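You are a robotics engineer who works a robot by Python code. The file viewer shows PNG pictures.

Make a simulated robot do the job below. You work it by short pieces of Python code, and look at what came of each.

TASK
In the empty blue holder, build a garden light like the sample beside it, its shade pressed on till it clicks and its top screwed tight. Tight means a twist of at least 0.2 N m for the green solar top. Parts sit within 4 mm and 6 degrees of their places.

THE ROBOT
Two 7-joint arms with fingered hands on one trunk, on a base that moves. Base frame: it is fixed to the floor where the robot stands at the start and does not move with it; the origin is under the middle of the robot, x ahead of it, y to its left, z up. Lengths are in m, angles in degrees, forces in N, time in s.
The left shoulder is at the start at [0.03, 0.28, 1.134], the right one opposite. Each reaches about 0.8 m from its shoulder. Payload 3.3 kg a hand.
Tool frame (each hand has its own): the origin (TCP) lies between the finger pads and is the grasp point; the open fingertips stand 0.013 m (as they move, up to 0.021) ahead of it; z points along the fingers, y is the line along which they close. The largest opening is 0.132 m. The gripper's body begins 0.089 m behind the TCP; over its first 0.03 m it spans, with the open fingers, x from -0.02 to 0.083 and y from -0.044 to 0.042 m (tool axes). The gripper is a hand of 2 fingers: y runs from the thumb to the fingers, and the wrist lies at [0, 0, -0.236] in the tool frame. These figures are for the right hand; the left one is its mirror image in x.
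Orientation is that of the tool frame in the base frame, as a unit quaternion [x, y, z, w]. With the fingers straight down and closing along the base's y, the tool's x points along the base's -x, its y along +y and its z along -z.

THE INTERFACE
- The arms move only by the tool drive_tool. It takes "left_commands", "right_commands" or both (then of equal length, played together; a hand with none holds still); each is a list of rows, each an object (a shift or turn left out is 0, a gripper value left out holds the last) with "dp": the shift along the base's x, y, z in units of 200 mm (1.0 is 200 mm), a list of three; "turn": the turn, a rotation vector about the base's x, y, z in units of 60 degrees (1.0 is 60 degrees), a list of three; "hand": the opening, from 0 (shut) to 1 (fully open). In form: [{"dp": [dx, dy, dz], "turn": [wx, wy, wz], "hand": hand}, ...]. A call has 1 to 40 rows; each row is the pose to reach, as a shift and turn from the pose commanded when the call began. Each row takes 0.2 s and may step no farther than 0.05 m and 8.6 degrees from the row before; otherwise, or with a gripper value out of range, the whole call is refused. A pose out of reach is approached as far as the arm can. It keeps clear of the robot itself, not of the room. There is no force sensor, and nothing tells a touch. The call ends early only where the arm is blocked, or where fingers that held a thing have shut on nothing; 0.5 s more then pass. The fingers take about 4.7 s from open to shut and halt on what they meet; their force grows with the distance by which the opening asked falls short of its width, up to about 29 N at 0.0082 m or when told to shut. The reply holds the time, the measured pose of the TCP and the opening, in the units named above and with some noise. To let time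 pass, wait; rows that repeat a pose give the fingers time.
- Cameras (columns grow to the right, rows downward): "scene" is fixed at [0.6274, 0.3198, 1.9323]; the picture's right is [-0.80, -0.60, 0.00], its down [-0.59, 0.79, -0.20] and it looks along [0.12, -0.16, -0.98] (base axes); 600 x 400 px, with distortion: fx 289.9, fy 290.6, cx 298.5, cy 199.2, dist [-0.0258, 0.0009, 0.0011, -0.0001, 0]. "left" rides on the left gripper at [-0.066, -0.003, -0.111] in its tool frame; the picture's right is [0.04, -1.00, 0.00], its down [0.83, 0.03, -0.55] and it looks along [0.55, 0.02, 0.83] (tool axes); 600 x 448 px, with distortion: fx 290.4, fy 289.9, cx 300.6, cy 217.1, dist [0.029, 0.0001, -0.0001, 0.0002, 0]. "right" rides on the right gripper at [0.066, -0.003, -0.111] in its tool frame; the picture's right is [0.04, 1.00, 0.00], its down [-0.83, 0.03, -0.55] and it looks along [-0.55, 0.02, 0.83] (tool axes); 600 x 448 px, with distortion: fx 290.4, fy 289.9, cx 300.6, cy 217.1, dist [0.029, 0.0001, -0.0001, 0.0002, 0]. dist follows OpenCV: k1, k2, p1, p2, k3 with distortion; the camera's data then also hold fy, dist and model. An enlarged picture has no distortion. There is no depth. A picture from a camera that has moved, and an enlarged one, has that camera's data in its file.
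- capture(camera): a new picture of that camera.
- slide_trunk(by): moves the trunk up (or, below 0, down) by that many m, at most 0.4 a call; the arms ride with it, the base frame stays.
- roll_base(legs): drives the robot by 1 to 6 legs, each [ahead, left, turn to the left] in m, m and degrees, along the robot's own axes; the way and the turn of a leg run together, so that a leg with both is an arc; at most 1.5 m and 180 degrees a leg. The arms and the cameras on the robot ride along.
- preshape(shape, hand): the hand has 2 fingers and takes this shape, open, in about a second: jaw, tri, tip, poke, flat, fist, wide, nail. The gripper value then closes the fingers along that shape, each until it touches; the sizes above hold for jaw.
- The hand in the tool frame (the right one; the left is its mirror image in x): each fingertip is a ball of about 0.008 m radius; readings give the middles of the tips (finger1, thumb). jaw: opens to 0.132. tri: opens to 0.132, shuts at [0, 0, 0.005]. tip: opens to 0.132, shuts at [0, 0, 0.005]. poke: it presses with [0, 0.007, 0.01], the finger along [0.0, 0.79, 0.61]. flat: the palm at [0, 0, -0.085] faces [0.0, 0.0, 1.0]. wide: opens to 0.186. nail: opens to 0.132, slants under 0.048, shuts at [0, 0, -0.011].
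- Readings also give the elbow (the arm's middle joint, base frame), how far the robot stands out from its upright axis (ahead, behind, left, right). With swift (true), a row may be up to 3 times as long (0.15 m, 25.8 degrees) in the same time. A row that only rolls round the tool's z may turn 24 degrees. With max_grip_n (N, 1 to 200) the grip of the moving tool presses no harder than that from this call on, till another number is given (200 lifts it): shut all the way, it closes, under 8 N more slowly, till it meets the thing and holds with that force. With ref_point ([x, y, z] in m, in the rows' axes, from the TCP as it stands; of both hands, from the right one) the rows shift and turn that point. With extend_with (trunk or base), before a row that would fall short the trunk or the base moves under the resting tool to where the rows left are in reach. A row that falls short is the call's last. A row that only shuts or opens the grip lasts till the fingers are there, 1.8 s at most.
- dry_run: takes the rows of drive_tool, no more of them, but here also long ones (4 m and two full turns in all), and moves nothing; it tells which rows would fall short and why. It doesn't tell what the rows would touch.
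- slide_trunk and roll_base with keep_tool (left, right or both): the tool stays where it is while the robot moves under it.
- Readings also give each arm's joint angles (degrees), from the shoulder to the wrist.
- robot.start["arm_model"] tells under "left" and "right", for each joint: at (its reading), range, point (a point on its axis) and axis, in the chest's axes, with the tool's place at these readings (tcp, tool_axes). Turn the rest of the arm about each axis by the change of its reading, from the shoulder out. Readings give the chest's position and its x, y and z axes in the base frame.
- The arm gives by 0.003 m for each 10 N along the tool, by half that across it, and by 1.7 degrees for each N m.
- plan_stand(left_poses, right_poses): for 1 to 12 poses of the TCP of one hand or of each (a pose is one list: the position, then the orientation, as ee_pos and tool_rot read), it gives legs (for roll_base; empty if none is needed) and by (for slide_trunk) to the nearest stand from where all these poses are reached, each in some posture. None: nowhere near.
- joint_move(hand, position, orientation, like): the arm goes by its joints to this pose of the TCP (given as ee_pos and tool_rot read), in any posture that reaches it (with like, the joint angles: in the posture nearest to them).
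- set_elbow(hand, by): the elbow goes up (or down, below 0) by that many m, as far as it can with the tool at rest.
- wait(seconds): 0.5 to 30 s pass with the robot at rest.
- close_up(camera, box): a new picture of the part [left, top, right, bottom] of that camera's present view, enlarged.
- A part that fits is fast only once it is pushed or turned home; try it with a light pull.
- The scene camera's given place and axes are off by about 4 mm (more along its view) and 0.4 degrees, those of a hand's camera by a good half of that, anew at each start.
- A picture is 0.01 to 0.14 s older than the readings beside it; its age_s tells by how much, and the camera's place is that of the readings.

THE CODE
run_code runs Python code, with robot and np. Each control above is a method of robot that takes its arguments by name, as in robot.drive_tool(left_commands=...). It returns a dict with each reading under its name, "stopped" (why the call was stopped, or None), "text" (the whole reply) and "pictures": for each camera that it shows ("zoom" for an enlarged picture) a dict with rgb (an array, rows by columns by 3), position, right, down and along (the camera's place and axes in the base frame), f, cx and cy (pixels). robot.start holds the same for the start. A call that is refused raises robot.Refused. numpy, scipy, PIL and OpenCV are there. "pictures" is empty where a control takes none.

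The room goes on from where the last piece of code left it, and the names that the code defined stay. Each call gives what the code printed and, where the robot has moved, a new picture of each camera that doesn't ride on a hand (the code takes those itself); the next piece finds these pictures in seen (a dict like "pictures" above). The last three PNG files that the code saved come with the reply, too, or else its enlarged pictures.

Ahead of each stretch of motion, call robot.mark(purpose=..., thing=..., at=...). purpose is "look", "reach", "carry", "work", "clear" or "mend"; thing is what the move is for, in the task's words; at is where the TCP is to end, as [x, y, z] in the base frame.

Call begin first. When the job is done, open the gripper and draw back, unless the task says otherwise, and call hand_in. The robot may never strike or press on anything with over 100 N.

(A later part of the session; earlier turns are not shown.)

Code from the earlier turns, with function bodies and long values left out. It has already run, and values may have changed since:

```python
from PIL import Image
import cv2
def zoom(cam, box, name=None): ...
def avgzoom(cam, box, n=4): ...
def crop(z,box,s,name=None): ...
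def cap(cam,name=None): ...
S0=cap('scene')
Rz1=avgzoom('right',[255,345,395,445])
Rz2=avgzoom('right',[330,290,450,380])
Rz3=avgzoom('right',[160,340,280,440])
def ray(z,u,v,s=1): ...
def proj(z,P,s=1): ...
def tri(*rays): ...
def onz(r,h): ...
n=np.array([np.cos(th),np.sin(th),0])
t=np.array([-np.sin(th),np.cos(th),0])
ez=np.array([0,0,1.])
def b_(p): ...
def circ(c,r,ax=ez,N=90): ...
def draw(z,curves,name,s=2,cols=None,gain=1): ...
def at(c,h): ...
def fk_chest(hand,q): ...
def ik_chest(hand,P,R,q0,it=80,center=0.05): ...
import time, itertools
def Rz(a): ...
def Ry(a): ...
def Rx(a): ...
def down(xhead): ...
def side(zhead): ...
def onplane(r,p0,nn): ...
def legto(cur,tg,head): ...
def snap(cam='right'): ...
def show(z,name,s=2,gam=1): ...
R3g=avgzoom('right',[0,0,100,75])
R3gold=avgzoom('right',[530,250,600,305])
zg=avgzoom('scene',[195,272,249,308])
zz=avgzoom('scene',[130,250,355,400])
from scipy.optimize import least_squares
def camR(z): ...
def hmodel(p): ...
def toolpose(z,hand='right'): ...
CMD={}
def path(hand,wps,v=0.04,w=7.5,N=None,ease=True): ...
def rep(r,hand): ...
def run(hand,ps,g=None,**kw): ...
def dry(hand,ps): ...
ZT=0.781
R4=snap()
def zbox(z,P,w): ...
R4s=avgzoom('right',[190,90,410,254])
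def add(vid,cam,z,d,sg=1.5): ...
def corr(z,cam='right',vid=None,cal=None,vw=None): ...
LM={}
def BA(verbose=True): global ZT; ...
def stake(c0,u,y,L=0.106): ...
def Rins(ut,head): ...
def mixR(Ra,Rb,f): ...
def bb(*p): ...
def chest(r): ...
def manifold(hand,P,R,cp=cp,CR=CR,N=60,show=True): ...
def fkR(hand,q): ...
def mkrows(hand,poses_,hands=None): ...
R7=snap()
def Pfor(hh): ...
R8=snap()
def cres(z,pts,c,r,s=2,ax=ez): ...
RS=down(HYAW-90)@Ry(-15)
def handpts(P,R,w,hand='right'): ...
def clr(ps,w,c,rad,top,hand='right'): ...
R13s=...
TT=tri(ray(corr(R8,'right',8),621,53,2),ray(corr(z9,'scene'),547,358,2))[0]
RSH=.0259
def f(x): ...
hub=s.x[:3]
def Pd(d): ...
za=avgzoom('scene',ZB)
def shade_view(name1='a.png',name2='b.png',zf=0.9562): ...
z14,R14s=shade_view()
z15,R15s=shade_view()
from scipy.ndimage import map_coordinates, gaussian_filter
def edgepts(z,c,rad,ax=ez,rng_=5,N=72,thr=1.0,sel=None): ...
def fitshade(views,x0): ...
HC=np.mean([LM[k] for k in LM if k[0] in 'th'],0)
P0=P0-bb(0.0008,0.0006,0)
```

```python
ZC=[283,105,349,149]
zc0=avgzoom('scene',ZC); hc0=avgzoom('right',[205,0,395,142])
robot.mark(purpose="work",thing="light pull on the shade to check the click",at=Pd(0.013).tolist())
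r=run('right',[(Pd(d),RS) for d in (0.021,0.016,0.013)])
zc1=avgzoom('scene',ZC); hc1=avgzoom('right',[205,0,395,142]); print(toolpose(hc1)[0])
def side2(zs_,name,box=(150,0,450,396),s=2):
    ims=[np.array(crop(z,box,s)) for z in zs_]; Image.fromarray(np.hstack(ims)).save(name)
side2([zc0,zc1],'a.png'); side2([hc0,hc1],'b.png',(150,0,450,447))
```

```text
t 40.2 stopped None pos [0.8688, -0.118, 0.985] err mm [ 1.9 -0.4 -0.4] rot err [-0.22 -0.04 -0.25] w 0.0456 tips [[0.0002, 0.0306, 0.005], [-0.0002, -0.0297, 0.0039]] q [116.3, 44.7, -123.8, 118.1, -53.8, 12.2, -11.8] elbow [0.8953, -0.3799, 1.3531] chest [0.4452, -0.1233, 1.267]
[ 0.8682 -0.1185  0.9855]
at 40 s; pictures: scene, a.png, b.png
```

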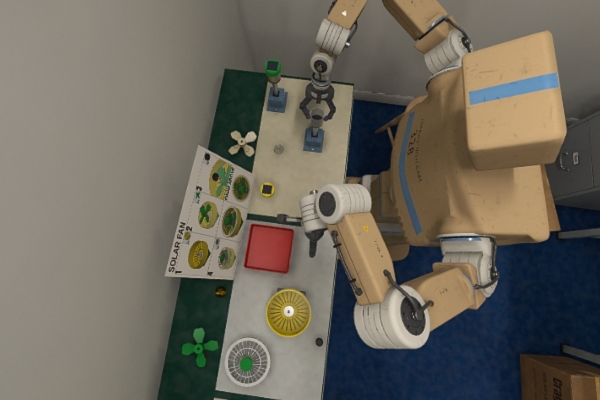

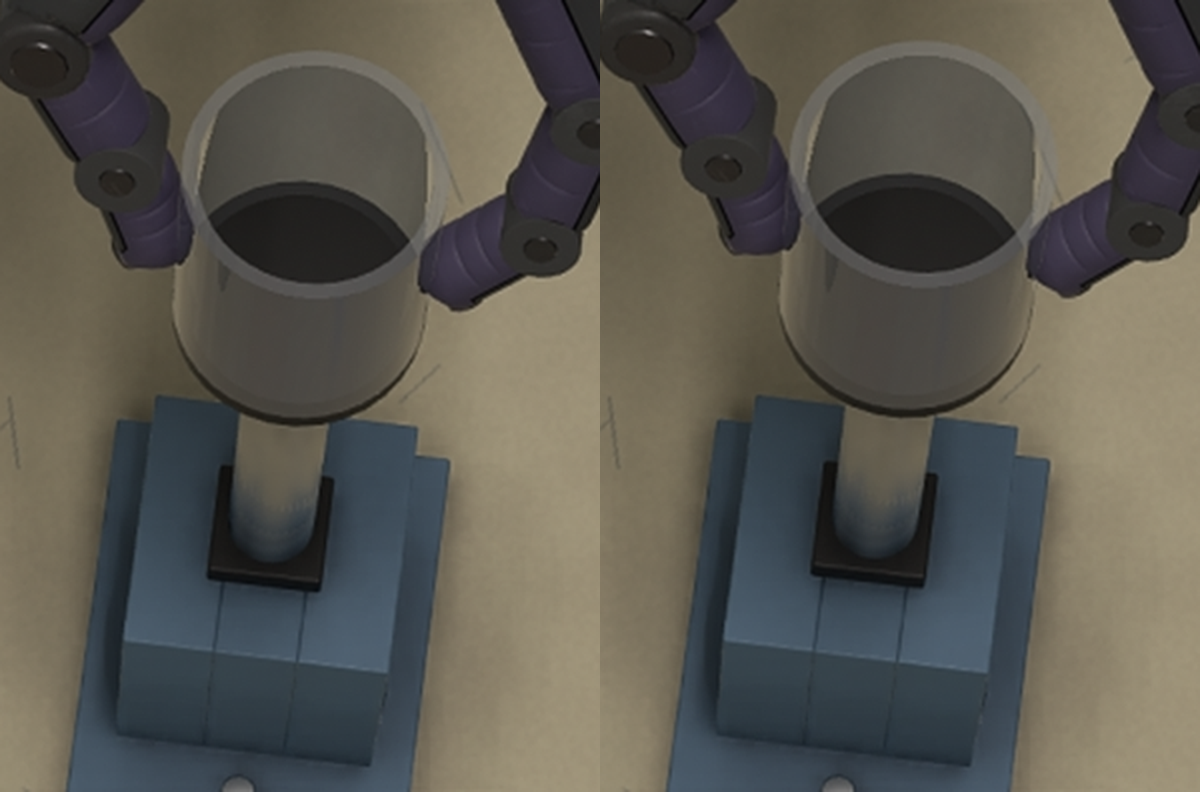

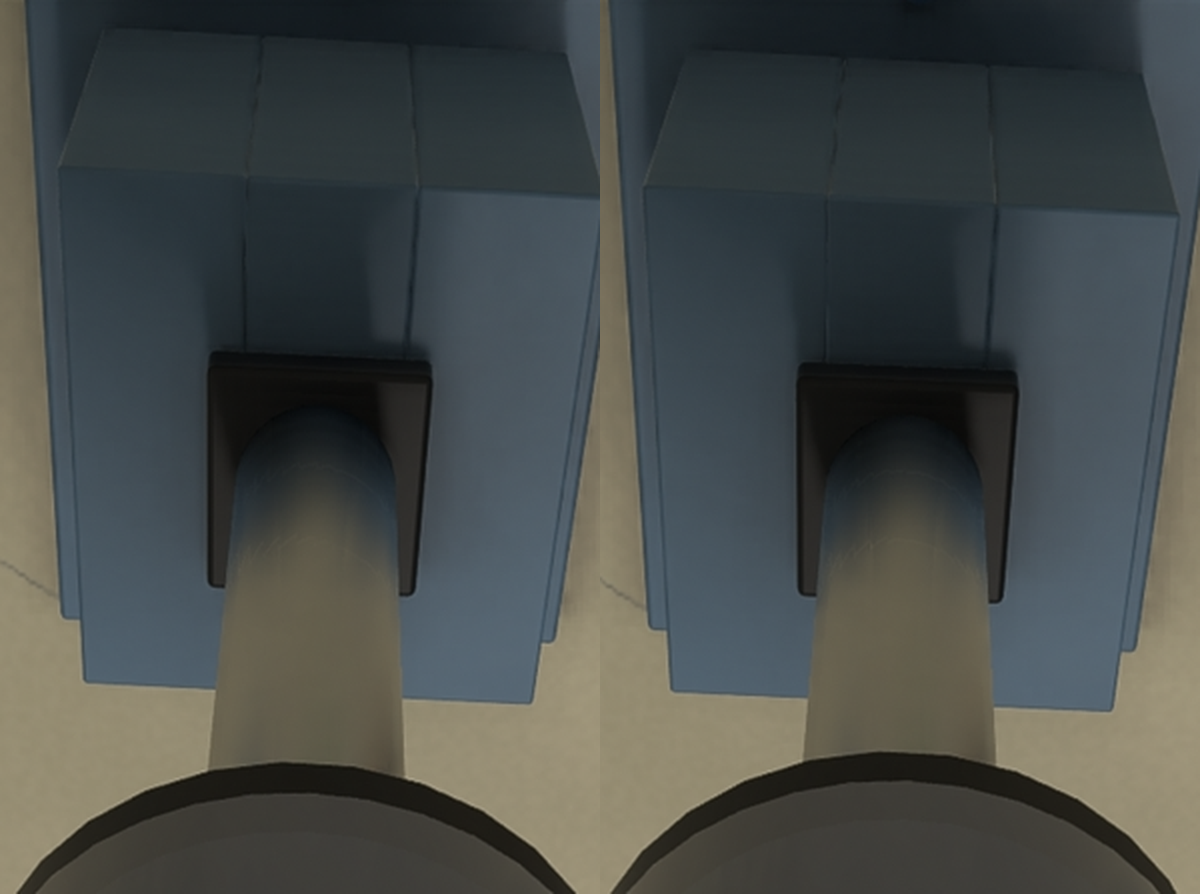

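```python
R17s=avgzoom('right',[140,100,460,339])
r=run('right',[(Pd(d),RS) for d in (0.0105,0.008)])
zc2=avgzoom('scene',ZC); hc2=avgzoom('right',[205,0,395,142]); print(toolpose(hc2)[0]); R18s=avgzoom('right',[140,100,460,339])
side2([zc1,zc2],'a.png'); side2([hc1,hc2],'b.png',(150,0,450,447))
def shift(a,b,box):
    l,t_,r_,bt=box; A=a['rgb'].astype(np.float32).mean(2); Bm=b['rgb'].astype(np.float32).mean(2)
    W=np.array([[1,0,l],[0,1,t_]],np.float32)
    cc,W=cv2.findTransformECC(A[t_:bt,l:r_].copy(),Bm,W,cv2.MOTION_TRANSLATION,(3,200,1e-6),None,5); return np.array([W[0,2]-l,W[1,2]-t_]),round(cc,3)
S=corr(zc0,'scene')
print('px/mm collar',proj(S,HC+[0,0,.006])-proj(S,HC+[0,0,.005]),'floor',proj(S,HC+[0,0,.116])-proj(S,HC+[0,0,.115]))
for a,b in ((zc0,zc1),(zc1,zc2)):
    print('collar',shift(a,b,(262,255,310,287)),'floor',shift(a,b,(265,80,345,112)))
```

```text
t 40.8 stopped None pos [0.8669, -0.1172, 0.99] err mm [ 0.   0.4 -0.4] rot err [-0.22 -0.04 -0.25] w 0.0456 tips [[0.0002, 0.0306, 0.005], [-0.0002, -0.0297, 0.0039]] q [116.9, 44.8, -123.4, 118.2, -54.2, 12.8, -11.6] elbow [0.8921, -0.381, 1.3515] chest [0.4451, -0.1233, 1.2671]
[ 0.8672 -0.1172  0.9899]
px/mm collar [[ 0.1232 -0.945 ]] floor [[ 0.1497 -1.1484]]
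collar (array([ 1.9284, -2.1647], dtype=float32), 0.996) floor (array([ 3.1519, -3.8933], dtype=float32), 1.0)
collar (array([ 0.4113, -4.2883], dtype=float32), 0.996) floor (array([ 0.9786, -5.0087], dtype=float32), 1.0)
at 41 s; pictures: scene, a.png, b.png
```

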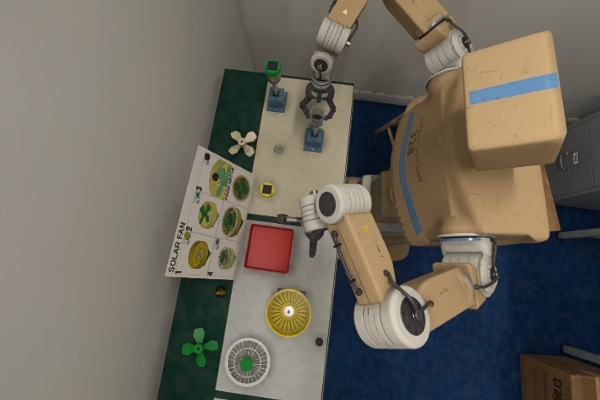

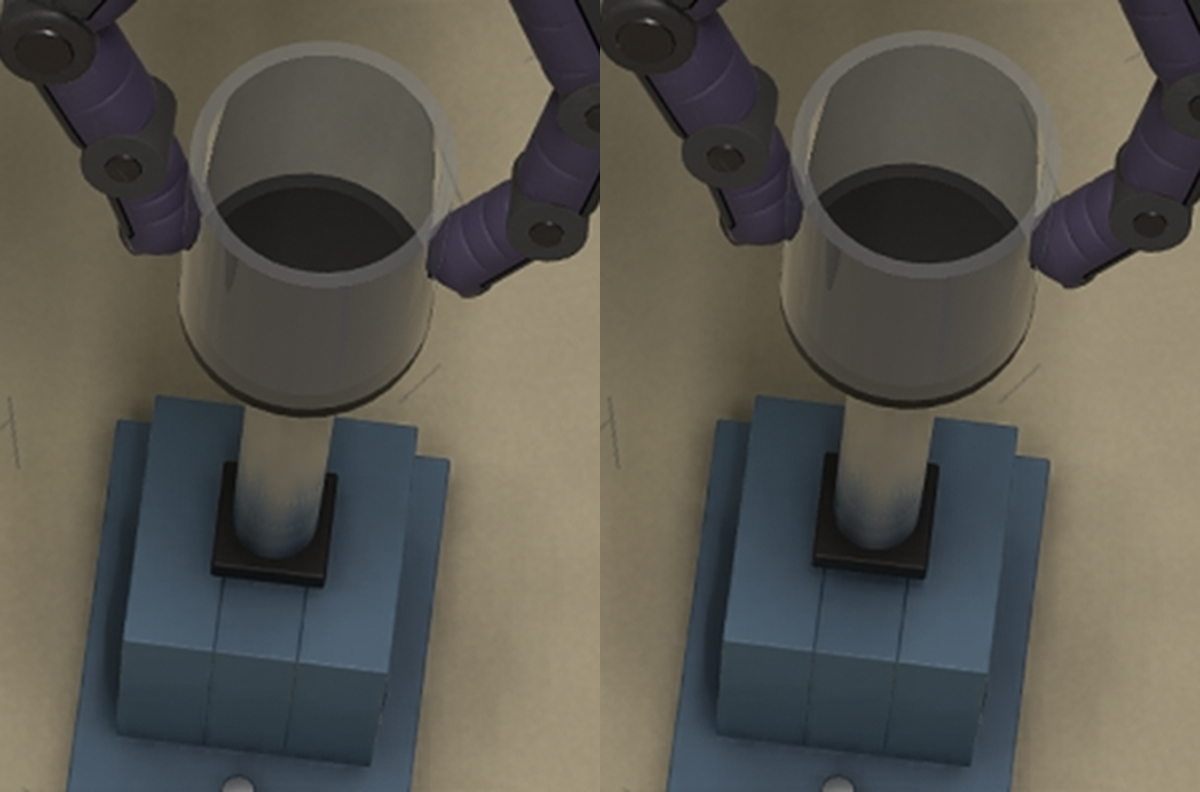

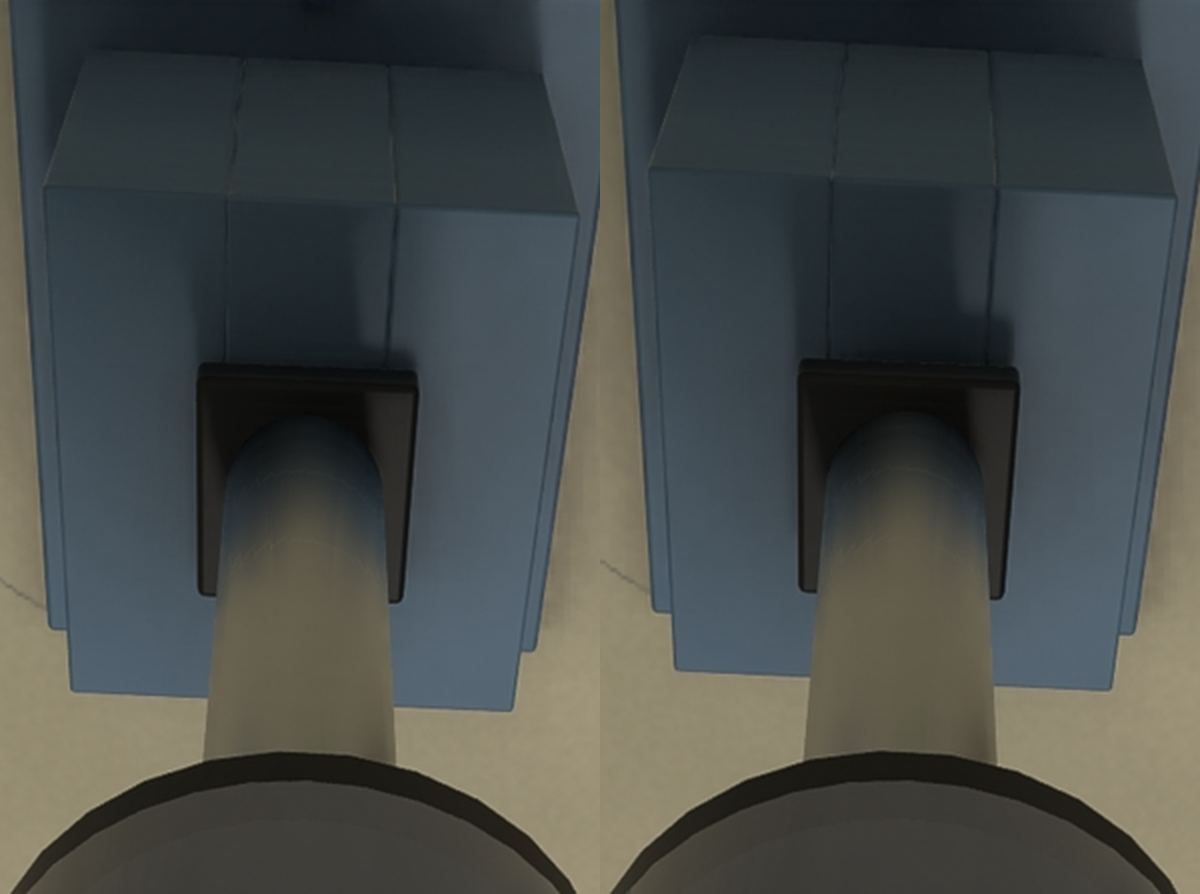

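```python
GOLD=LM['gold'].copy(); print(GOLD,b_(GOLD))
Sg=corr(zg,'scene'); S0c=corr(S0,'scene')
print('poster BL',b_(tri(ray(Sg,854,169,2),ray(corr(R3gold,'right',3),536,90,2))[0]))
pb=tri(ray(Sg,854,169,2),ray(corr(R3gold,'right',3),536,90,2))[0]
print('poster TL',b_(onplane(ray(corr(zz,'scene'),199,138,2),pb,t)))
print('base dia',np.linalg.norm(onz(ray(Sg,441,440,2),ZT+.002)-onz(ray(Sg,699,435,2),ZT+.002)),'top dia',np.linalg.norm(onz(ray(Sg,474,467,2),GOLD[2])-onz(ray(Sg,523,467,2),GOLD[2])))
A=corr(Rz1,'right',0); c=LM['refl']; nn=c-A['position']; nn[2]=0; nn/=np.linalg.norm(nn)
for uv in [(842,520),(1032,520),(926,632),(981,632),(943,736),(997,736)]:
    p=onplane(ray(A,*uv,2),c,nn); print(uv,round(np.linalg.norm((p-c)[:2])*1e3,1),round((p[2]-ZT)*1e3,1))
zgr=avgzoom('scene',[300,75,354,111]); show(zgr,'a.png'); show(R3g,'b.png')
GR=tri(ray(corr(Rz3,'right',0),421,608,2),ray(S0c,817.5,230,2.5)); print(GR,b_(GR[0])); GR=GR[0]
Hb=b_(HC)
poses2={'gold':('left',at(b_(GOLD),.828),down(-90)),'LplHi':('left',at(Hb,1.08),down(-90)),'LplLo':('left',at(Hb,1.015),down(-90)),'green':('right',at(b_(GR),.80),down(-90)),'screw':('right',at(Hb,1.02),down(-90))}
print(list(poses2))
def evalstand(bn,bt,hd,cz,poses):
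    C=Rz(hd)@Ry(0.85+ (1.268-cz)*15); c=np.array([bn,bt,cz])+Rz(hd)@[0.007,0,0]; out=[]
    for k,(h,P,R) in poses.items():
        best=-99
        for q0 in ([110,17,-110,90,-60,18,0],):
            q,err,m,el=ik_chest(h,C.T@(np.array(P)-c),C.T@R,q0,it=50)
            best=max(best,m if err<0.002 else -err*1000)
        out.append(int(best))
    f=Rz(hd).T@(np.array([0.165,-0.68,0])-[bn,bt,0]); d=np.maximum(np.abs(f[:2])-[0.19,0.17],0)
    return out,round(np.linalg.norm(d)-0.11,3)
for bn,bt,hd in itertools.product((0.36,0.385),(-0.34,-0.30,-0.26),(-20,-30,-40)):
    for cz in (1.17,1.268):
        print(bn,bt,hd,cz,*evalstand(bn,bt,hd,cz,poses2))
```

```text
[0.7927 0.5918 0.8285] [0.98   0.135  0.8285]
poster BL [0.9383 0.0836 0.7863]
poster TL [1.1133 0.0836 0.9947]
base dia 0.044923099039731 top dia 0.008193895828007683
(842, 520) 21.7 -2.1
(1032, 520) 23.4 1.8
(926, 632) 5.8 23.6
(981, 632) 6.8 24.6
(943, 736) 5.7 44.8
(997, 736) 6.3 45.6
(array([ 0.9492, -0.3246,  0.8012]), [0.0002, 0.0002]) [ 0.6741 -0.7429  0.8012]
['gold', 'LplHi', 'LplLo', 'green', 'screw']
0.36 -0.34 -20 1.17 [-99, -47, -43, 14, 17] 0.106
0.36 -0.34 -20 1.268 [-99, -40, -40, 18, 18] 0.106
0.36 -0.34 -30 1.17 [-16, 6, 9, 14, 2] 0.112
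0.36 -0.34 -30 1.268 [-9, 10, 11, 17, 3] 0.112
0.36 -0.34 -40 1.17 [10, 16, 17, 7, -87] 0.106
0.36 -0.34 -40 1.268 [19, 18, 18, -99, -95] 0.106
0.36 -0.3 -20 1.17 [-99, -98, -99, 14, 16] 0.144
0.36 -0.3 -20 1.268 [-99, -99, -99, 18, 17] 0.144
0.36 -0.3 -30 1.17 [11, -23, -11, 13, 7] 0.147
0.36 -0.3 -30 1.268 [11, -4, 0, 21, 9] 0.147
0.36 -0.3 -40 1.17 [3, 10, 15, -56, -61] 0.136
0.36 -0.3 -40 1.268 [26, 16, 16, -99, -64] 0.136
0.36 -0.26 -20 1.17 [-29, -99, -99, 13, 15] 0.181
0.36 -0.26 -20 1.268 [-96, -99, -99, 18, 16] 0.181
0.36 -0.26 -30 1.17 [7, -67, -79, 14, 11] 0.181
0.36 -0.26 -30 1.268 [23, -82, -90, -11, 14] 0.181
0.36 -0.26 -40 1.17 [3, 0, 3, -99, -39] 0.167
0.36 -0.26 -40 1.268 [24, 5, 6, -99, -37] 0.167
0.385 -0.34 -20 1.17 [-55, -43, -37, 14, 18] 0.115
0.385 -0.34 -20 1.268 [-99, -34, -34, 18, 19] 0.115
0.385 -0.34 -30 1.17 [8, 6, 9, 15, 7] 0.124
0.385 -0.34 -30 1.268 [19, 10, 10, 17, 8] 0.124
0.385 -0.34 -40 1.17 [3, 17, 18, 14, -48] 0.122
0.385 -0.34 -40 1.268 [31, 19, 18, 2, -47] 0.122
0.385 -0.3 -20 1.17 [8, -98, -99, 14, 17] 0.152
0.385 -0.3 -20 1.268 [-9, -99, -99, 18, 18] 0.152
0.385 -0.3 -30 1.17 [5, -22, -9, 14, 12] 0.159
0.385 -0.3 -30 1.268 [21, -2, 0, 17, 14] 0.159
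0.385 -0.3 -40 1.17 [5, 10, 14, 15, -19] 0.153
0.385 -0.3 -40 1.268 [29, 15, 15, -97, -8] 0.153
0.385 -0.26 -20 1.17 [10, -99, -99, 13, 15] 0.19
0.385 -0.26 -20 1.268 [10, -99, -99, 19, 17] 0.19
0.385 -0.26 -30 1.17 [5, -76, -81, 13, 17] 0.194
0.385 -0.26 -30 1.268 [19, -83, -90, 21, 17] 0.194
0.385 -0.26 -40 1.17 [4, 0, 3, -24, 0] 0.183
0.385 -0.26 -40 1.268 [28, 4, 5, -99, 3] 0.183
at 41 s; pictures: a.png, b.png
```

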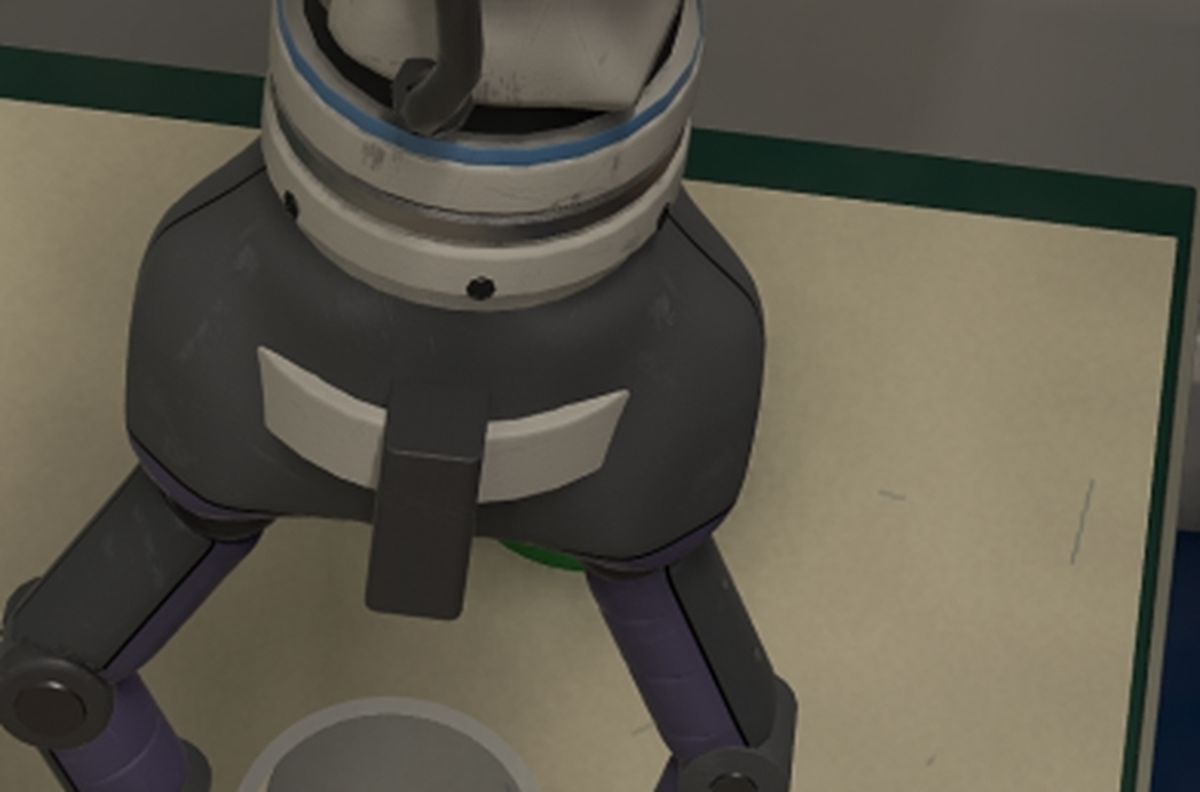

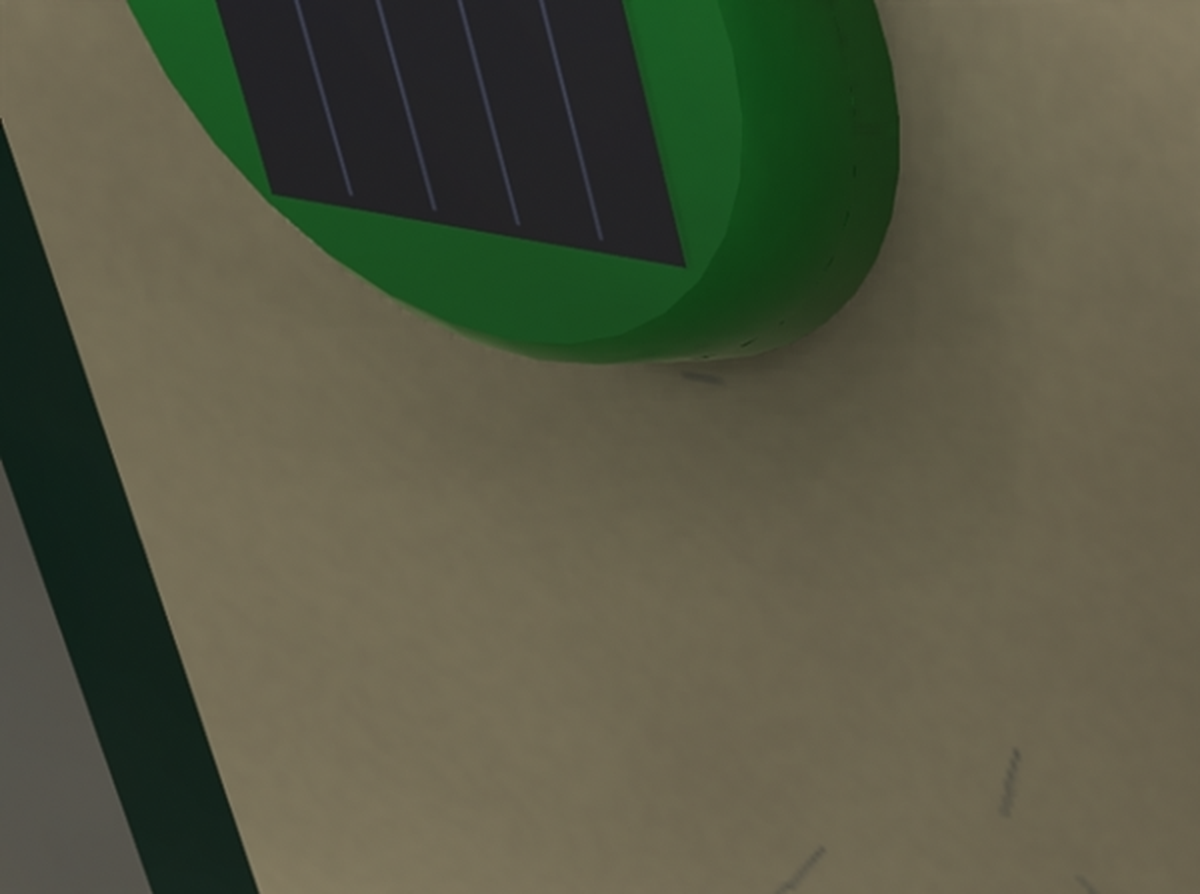

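```python
w1=tri(ray(corr(R7,'right',7),237,435,2),ray(corr(R8,'right',8),177,355,2),ray(corr(R4,'right',4),925,241,2)); print('white top at brown front',w1,b_(w1[0]))
w2=tri(ray(corr(R7,'right',7),303,452,2),ray(corr(R4,'right',4),850,192,2)); print('white front',w2,b_(w2[0]))
e=[b_(onz(ray(corr(R4s,'right',4),*uv,2),ZT-.002)) for uv in [(1172,0),(1030,243),(608,893)]]; print('edge',e)
ne=np.mean([q[0] for q in e])
for uv in [(0,85),(265,0)]: print('apron bottom',b_(onplane(ray(corr(Rz2,'right',0),*uv,2),n*ne,n)))
for uv in [(160,210),(420,12),(205,78),(188,62)]: print('apron',b_(onplane(ray(corr(Rz3,'right',0),*uv,2),n*ne,n)))
print(b_(np.r_[r['robot x, y, heading'][:2],0]),r['robot x, y, heading'][2]-28.9)
for st in [(0.375,-0.33,-31),(0.378,-0.325,-32),(0.37,-0.32,-32),(0.38,-0.32,-33)]:
    print(st,evalstand(*st,1.268,poses2))
```

```text
white top at brown front (array([ 0.5179, -0.0731,  0.6735]), [0.0008, 0.0004, 0.0008]) [ 0.4181 -0.3143  0.6735]
white front (array([ 0.5728, -0.0567,  0.6708]), [0.0011, 0.0011]) [ 0.4741 -0.3264  0.6708]
edge [array([ 0.5533, -0.3749,  0.7791]), array([ 0.5519, -0.3382,  0.7791]), array([ 0.554 , -0.1454,  0.7791])]
apron bottom [ 0.553  -0.4118  0.7507]
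apron bottom [ 0.553  -0.3657  0.751 ]
apron [ 0.553  -0.7233  0.7797]
apron [ 0.553  -0.6694  0.7518]
apron [ 0.553  -0.7249  0.7508]
apron [ 0.553  -0.7319  0.7452]
[ 0.3235 -0.3222  0.    ] 5.600000000000001
(0.375, -0.33, -31) ([17, 9, 9, 17, 6], np.float64(0.128))
(0.378, -0.325, -32) ([21, 9, 9, 17, 6], np.float64(0.134))
(0.37, -0.32, -32) ([19, 8, 9, 19, 5], np.float64(0.134))
(0.38, -0.32, -33) ([25, 9, 10, 18, 6], np.float64(0.139))
at 41 s; pictures: none, as the robot has not moved
```

```python
P0=P0+bb(0.0003,0.0003,0)
robot.mark(purpose="work",thing="seat the stake with its shade in the holder",at=Pd(0.017).tolist())
r=run('right',[(Pd(d),RS) for d in (0.013,0.017)])
Pc=CMD['right'][0].copy(); UP=at(Pc,1.085)
robot.mark(purpose="clear",thing="the shade",at=UP.tolist())
ps=[(Pc,RS)]+path('right',[(UP,RS)],v=0.035)
r=run('right',ps,[0.53]+[0.6]*(len(ps)-1))
R19=snap(); show(R19,'a.png'); print(toolpose(R19)[0])
R19s=avgzoom('right',[170,0,430,194]); show(R19s,'b.png')
z19=avgzoom('scene',ZC); show(z19,'c.png')
print('collar',shift(zc0,z19,(262,255,310,287)),'floor',shift(zc0,z19,(265,80,345,112)))
```

```text
t 41.6 stopped None pos [0.8681, -0.1155, 0.9835] err mm [1.1 1.7 2.1] rot err [-0.06 -0.   -0.25] w 0.0456 tips [[0.0002, 0.0306, 0.005], [-0.0002, -0.0297, 0.0039]] q [115.7, 44.6, -123.6, 117.7, -53.6, 11.9, -12.0] elbow [0.8944, -0.3784, 1.3485] chest [0.4444, -0.1241, 1.2673]
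t 44.1 stopped None pos [0.8683, -0.1173, 1.085] err mm [ 1.3 -0.1  0. ] rot err [-0.16  0.06 -0.24] w 0.0769 tips [[0.0, 0.0463, 0.0046], [-0.0001, -0.0469, 0.004]] q [130.6, 44.8, -118.9, 117.6, -61.9, 27.7, -8.8] elbow [0.8701, -0.3974, 1.4027] chest [0.4451, -0.1232, 1.2689]
[ 0.8678 -0.1176  1.0844]
collar (array([ 1.6918, -1.2128], dtype=float32), 0.997) floor (array([ 2.1696, -1.9578], dtype=float32), 0.996)
at 44 s; pictures: scene, a.png, b.png, c.png
```

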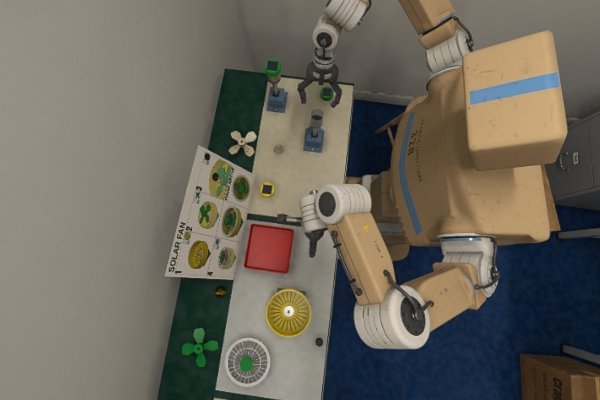

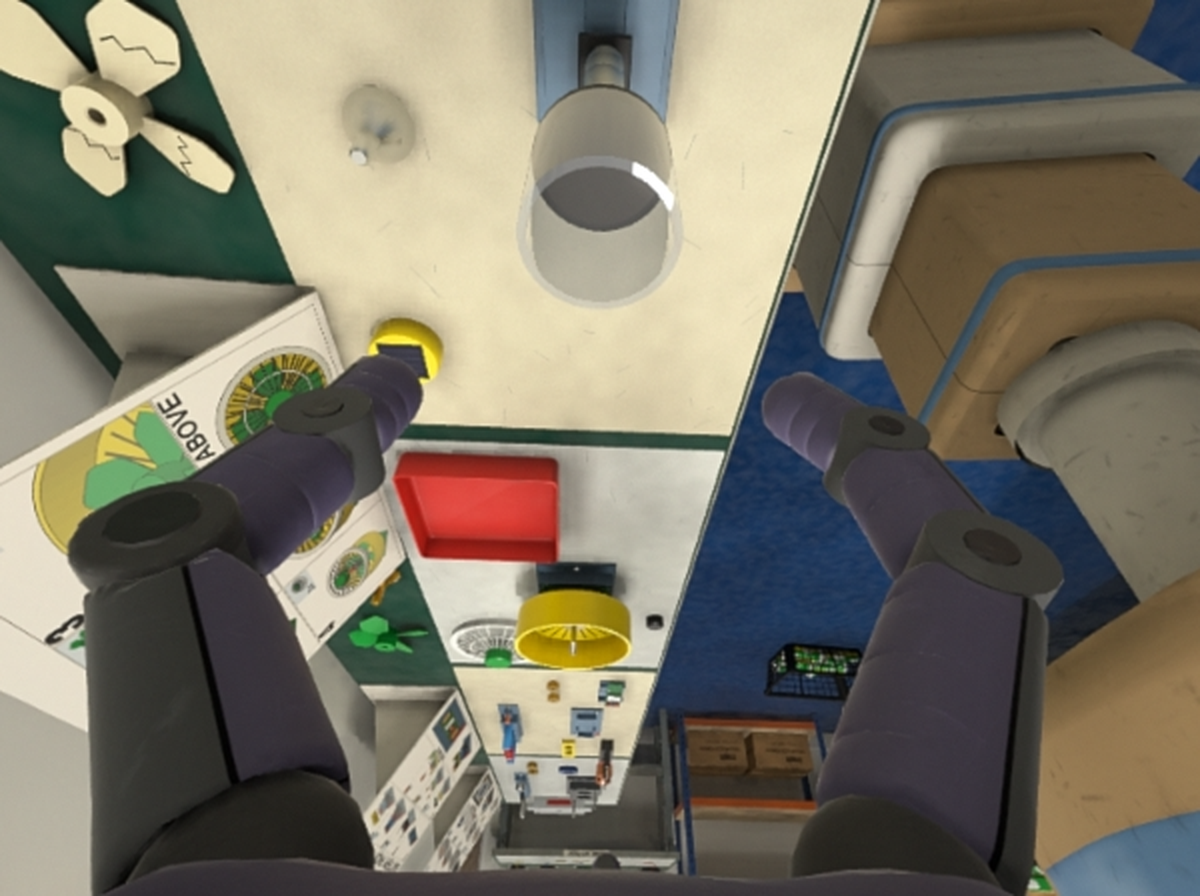

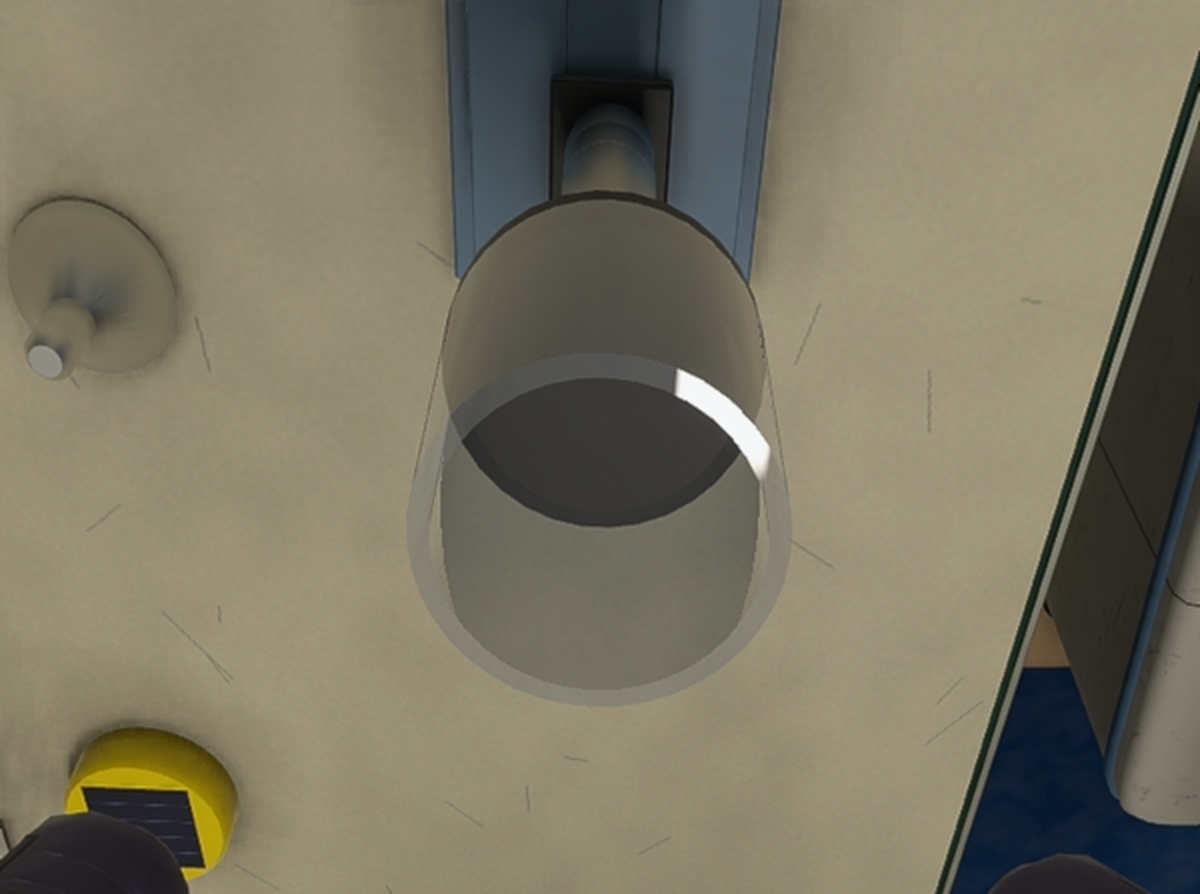

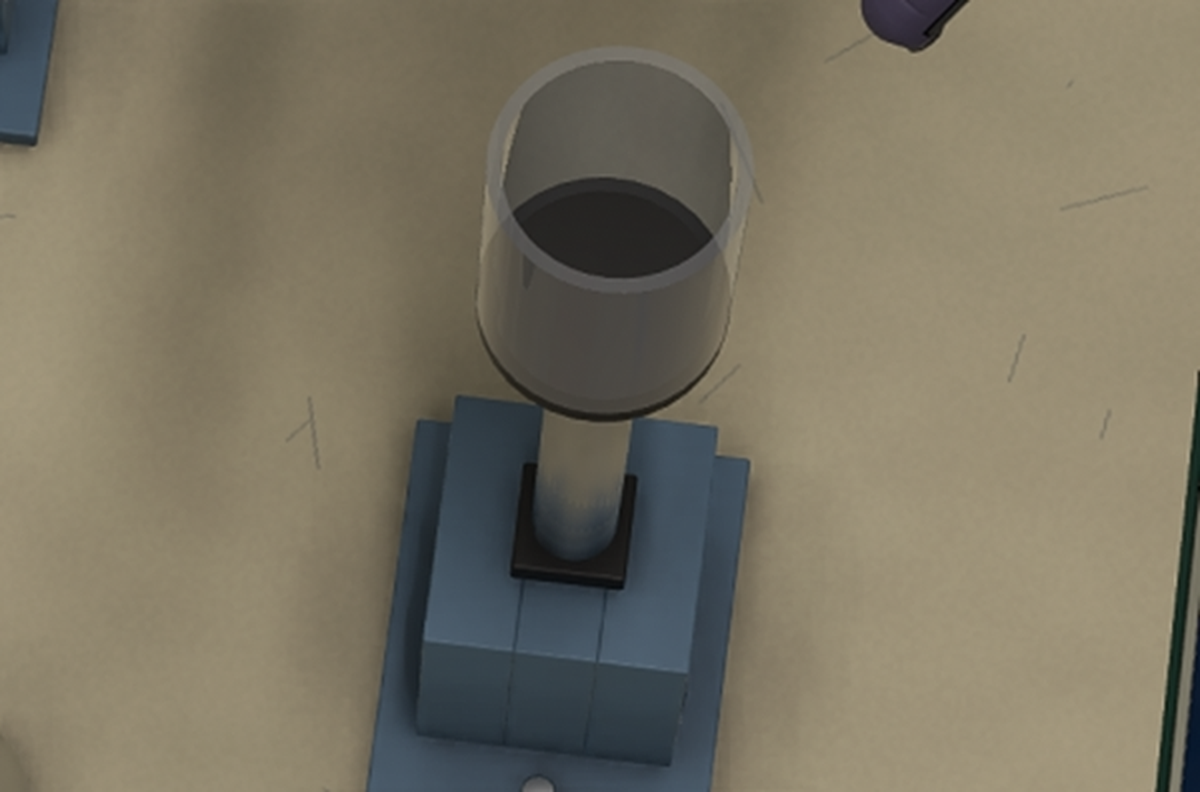

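```python
add(19,'right',R19s,{'refl':(45,361),'sG2':(418,242),'sA1':(964,677),'sA2':(936,704),'sB1':(981,702),'sB2':(925,745),'sC1':(670,837),'sC2':(637,854),'sD1':(588,760),'sD2':(564,757),'sE2':(528,811)},2)
BA(); HC=np.mean([LM[k] for k in LM if k[0] in 'th'],0)
x19=fitshade([corr(R19s,'right',19),corr(z19,'scene')],np.r_[at(HC,.9575),0,0])
zgr=avgzoom('scene',[300,75,354,111]); show(zgr,'a.png')
ST2=bb(0.378,-0.322,0); HD2=28.9-31.5
leg=legto(r['robot x, y, heading'],ST2,HD2); print(leg)
robot.mark(purpose="reach",thing="the gold reflector, like the sample's",at=GOLD.tolist())
r=robot.roll_base(legs=[leg]); r20=r; print(r['text']); print(b_(np.r_[r['robot x, y, heading'][:2],0]),r['robot x, y, heading'][2]-28.9)
L20=snap('left'); show(L20,'b.png'); R20=snap(); show(R20,'c.png')
```

```text
cost 34.65740975385778 407 ZT 0.7810839541230667 +- 0.0007189341298048086
right [ 1.6 -1.  -0.4] [ 0.02  0.13 -0.23] sd [0.3 0.4 1. ] [0.07 0.07 0.1 ]
left [-0. -0.  0.] [-0. -0.  0.] sd [2.5 2.5 4. ] [0.3 0.3 0.3]
scene [ 1.4 -1.   1.8] [0.31 0.09 0.2 ] sd [2.9 2.9 2.3] [0.14 0.14 0.1 ]
0 [ 0.5  0.4 -0.2] [0.04 0.04 0.01]
10 [-0.7  0.3 -0.3] [0.01 0.02 0.01]
13 [-0.6  0.3 -0.3] [0.   0.01 0.01]
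14 [ 0.2  0.5 -0.1] [ 0.02 -0.01 -0.01]
15 [-0.1  0.  -0.8] [-0.02  0.01 -0.  ]
19 [0.1 0.2 0.5] [0.05 0.   0.01]
2 [-1.2 -0.1  0.1] [-0.03  0.04  0.05]
3 [ 0.4 -1.3  1.1] [-0.02 -0.02 -0.08]
4 [ 0.8 -0.5 -0.5] [-0.03 -0.03 -0.01]
5 [-0.1  0.3  0.3] [ 0.01  0.   -0.  ]
7 [ 0.5 -0.7  0.4] [-0.   -0.02  0.02]
8 [-0.   0.3 -0.2] [-0.03 -0.   -0.01]
[('tip', 'right', array([-1.6, -1.2])), ('tip', 'right', array([ 3.5, -1.6]))]
floor [ 0.8665 -0.1156  0.9576] rel holder mm [ -0.1   -0.47 114.68] tilt [0.   0.12] mad 0.12 224
[0.054024217246983725, 0.01258836866342876, -37.1]
time_s: 46.3
left_ee_pos: [0.8635, 0.0586, 1.1414]
left_tool_rot: [0.02, 1.0, 0.0, -0.001]
left_gripper_width: 0.1319
left_shape: jaw
left_fingertips: [[-0.0004, 0.0738, 0.0049], [0.0003, -0.075, 0.0045]]
left_joint angles: [128.7, 18.8, -103.9, 99.0, -83.8, 35.1, -102.3]
left_elbow: [0.7471, 0.24, 1.4393]
right_ee_pos: [0.8347, -0.3486, 1.0843]
right_tool_rot: [-0.651, 0.748, 0.086, 0.097]
right_gripper_width: 0.0769
right_shape: jaw
right_fingertips: [[0.0, 0.0463, 0.0046], [-0.0001, -0.0469, 0.004]]
right_joint angles: [130.6, 44.8, -118.9, 117.7, -61.8, 27.6, -8.7]
right_elbow: [0.6717, -0.5752, 1.4044]
trunk travel left (down, up): [-0.55, 0.211]
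robot x, y, heading: [0.4878, -0.0998, -2.2]
stands out: [0.463, 0.298, 0.408, 0.539]
chest position: [0.4919, -0.0998, 1.2676]
chest axes: [[0.9992, -0.0378, -0.0139], [0.0378, 0.9993, 0.0005], [0.0139, -0.001, 0.9999]]
[ 0.3788 -0.3231  0.    ] -31.099999999999998
at 46 s; pictures: scene, a.png, b.png, c.png
```

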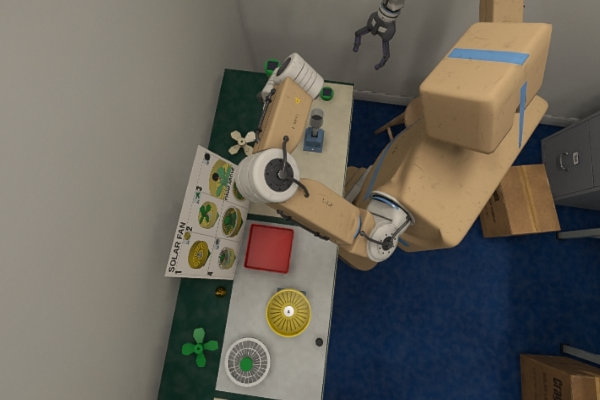

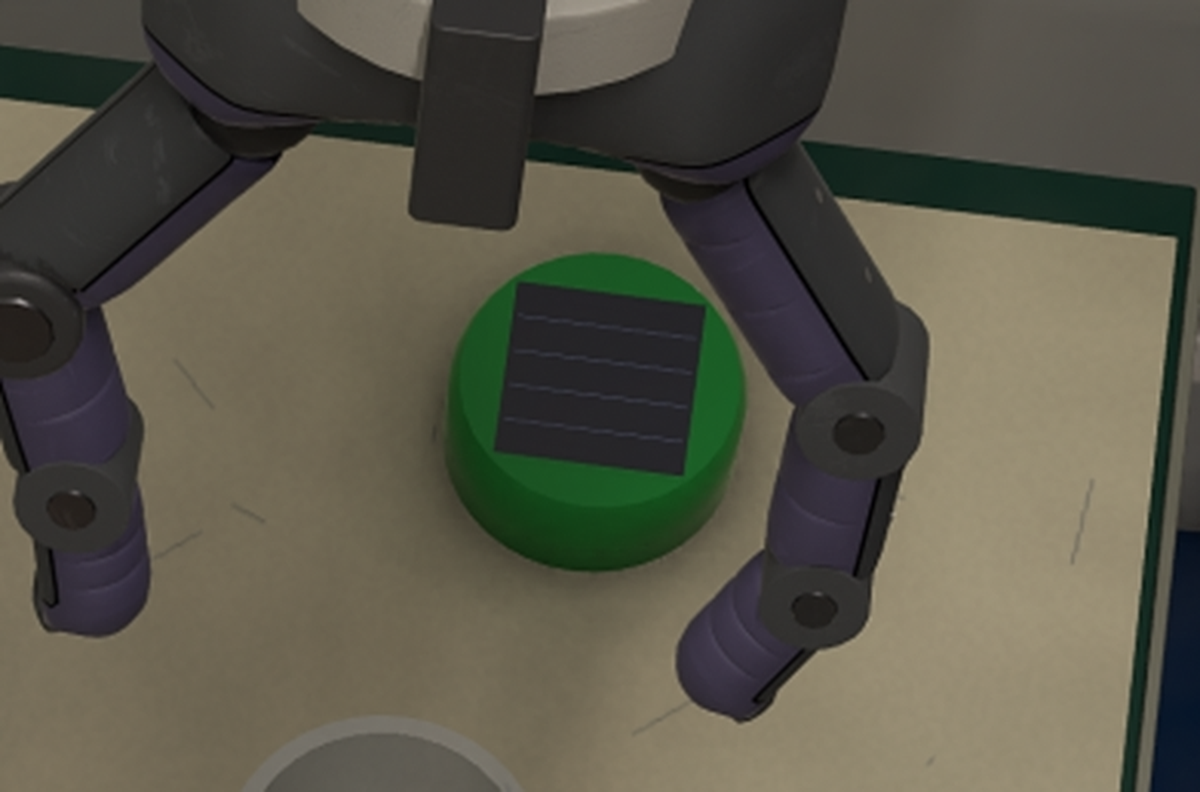

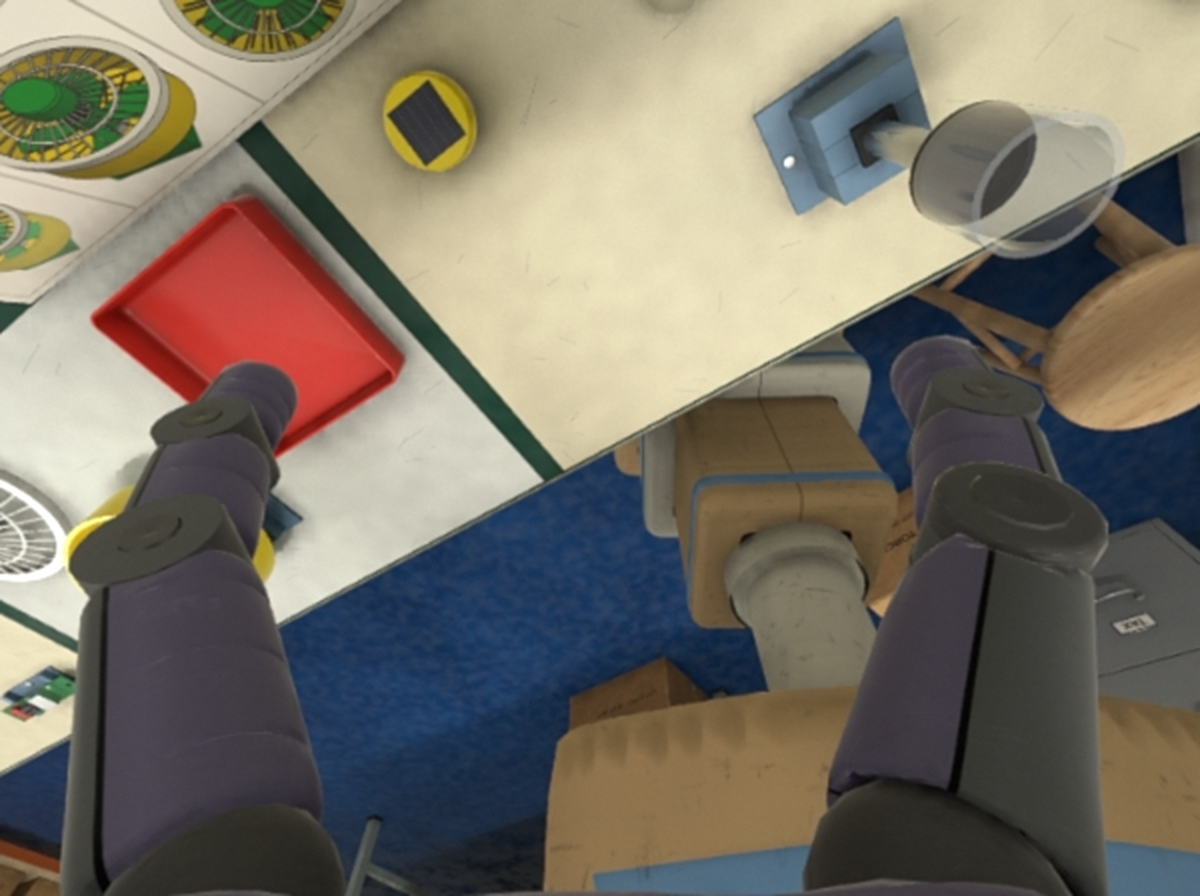

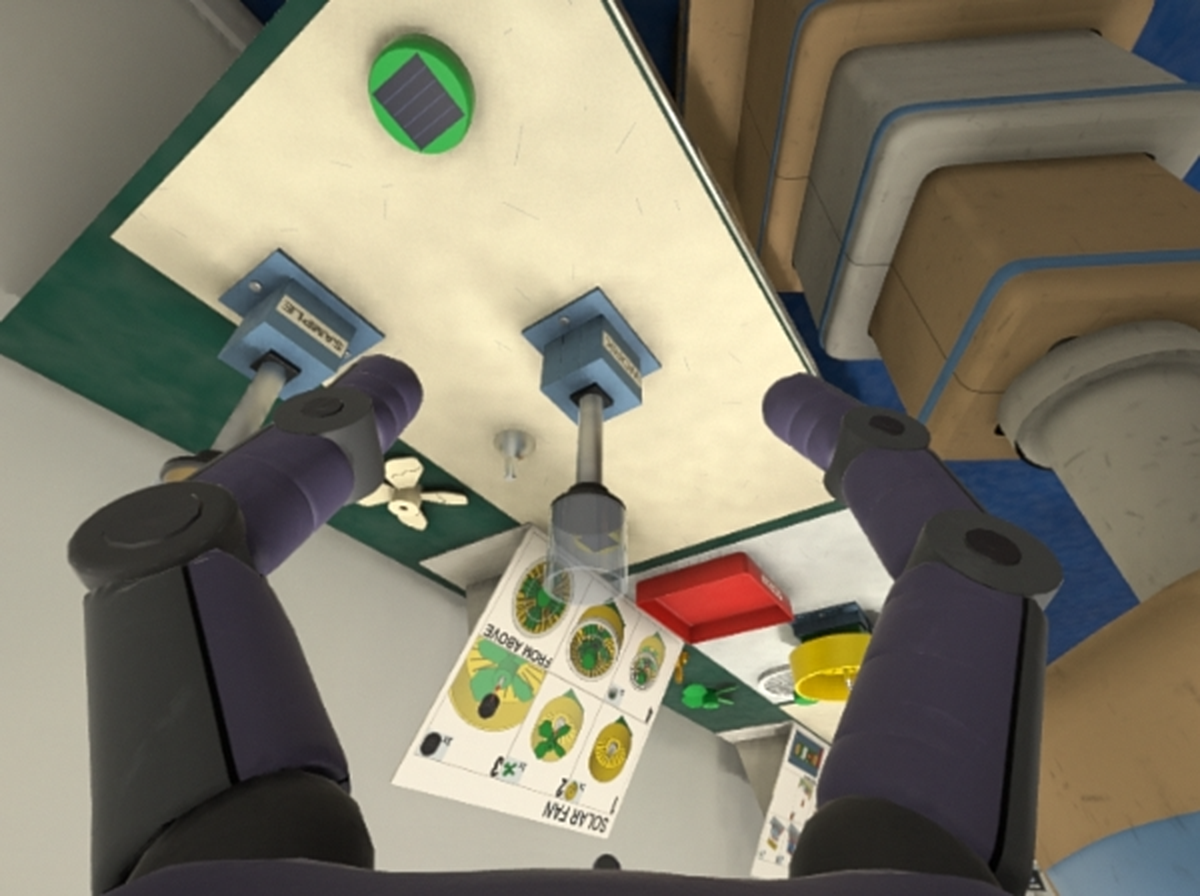

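```python
L20h=avgzoom('left',[345,0,575,172]); show(L20h,'a.png')
R20h=avgzoom('right',[175,135,415,314]); show(R20h,'b.png')
R20m=avgzoom('right',[50,115,230,249]); show(R20m,'c.png')
R20g=avgzoom('right',[160,8,265,86])
```

```text
at 46 s; pictures: a.png, b.png, c.png
```

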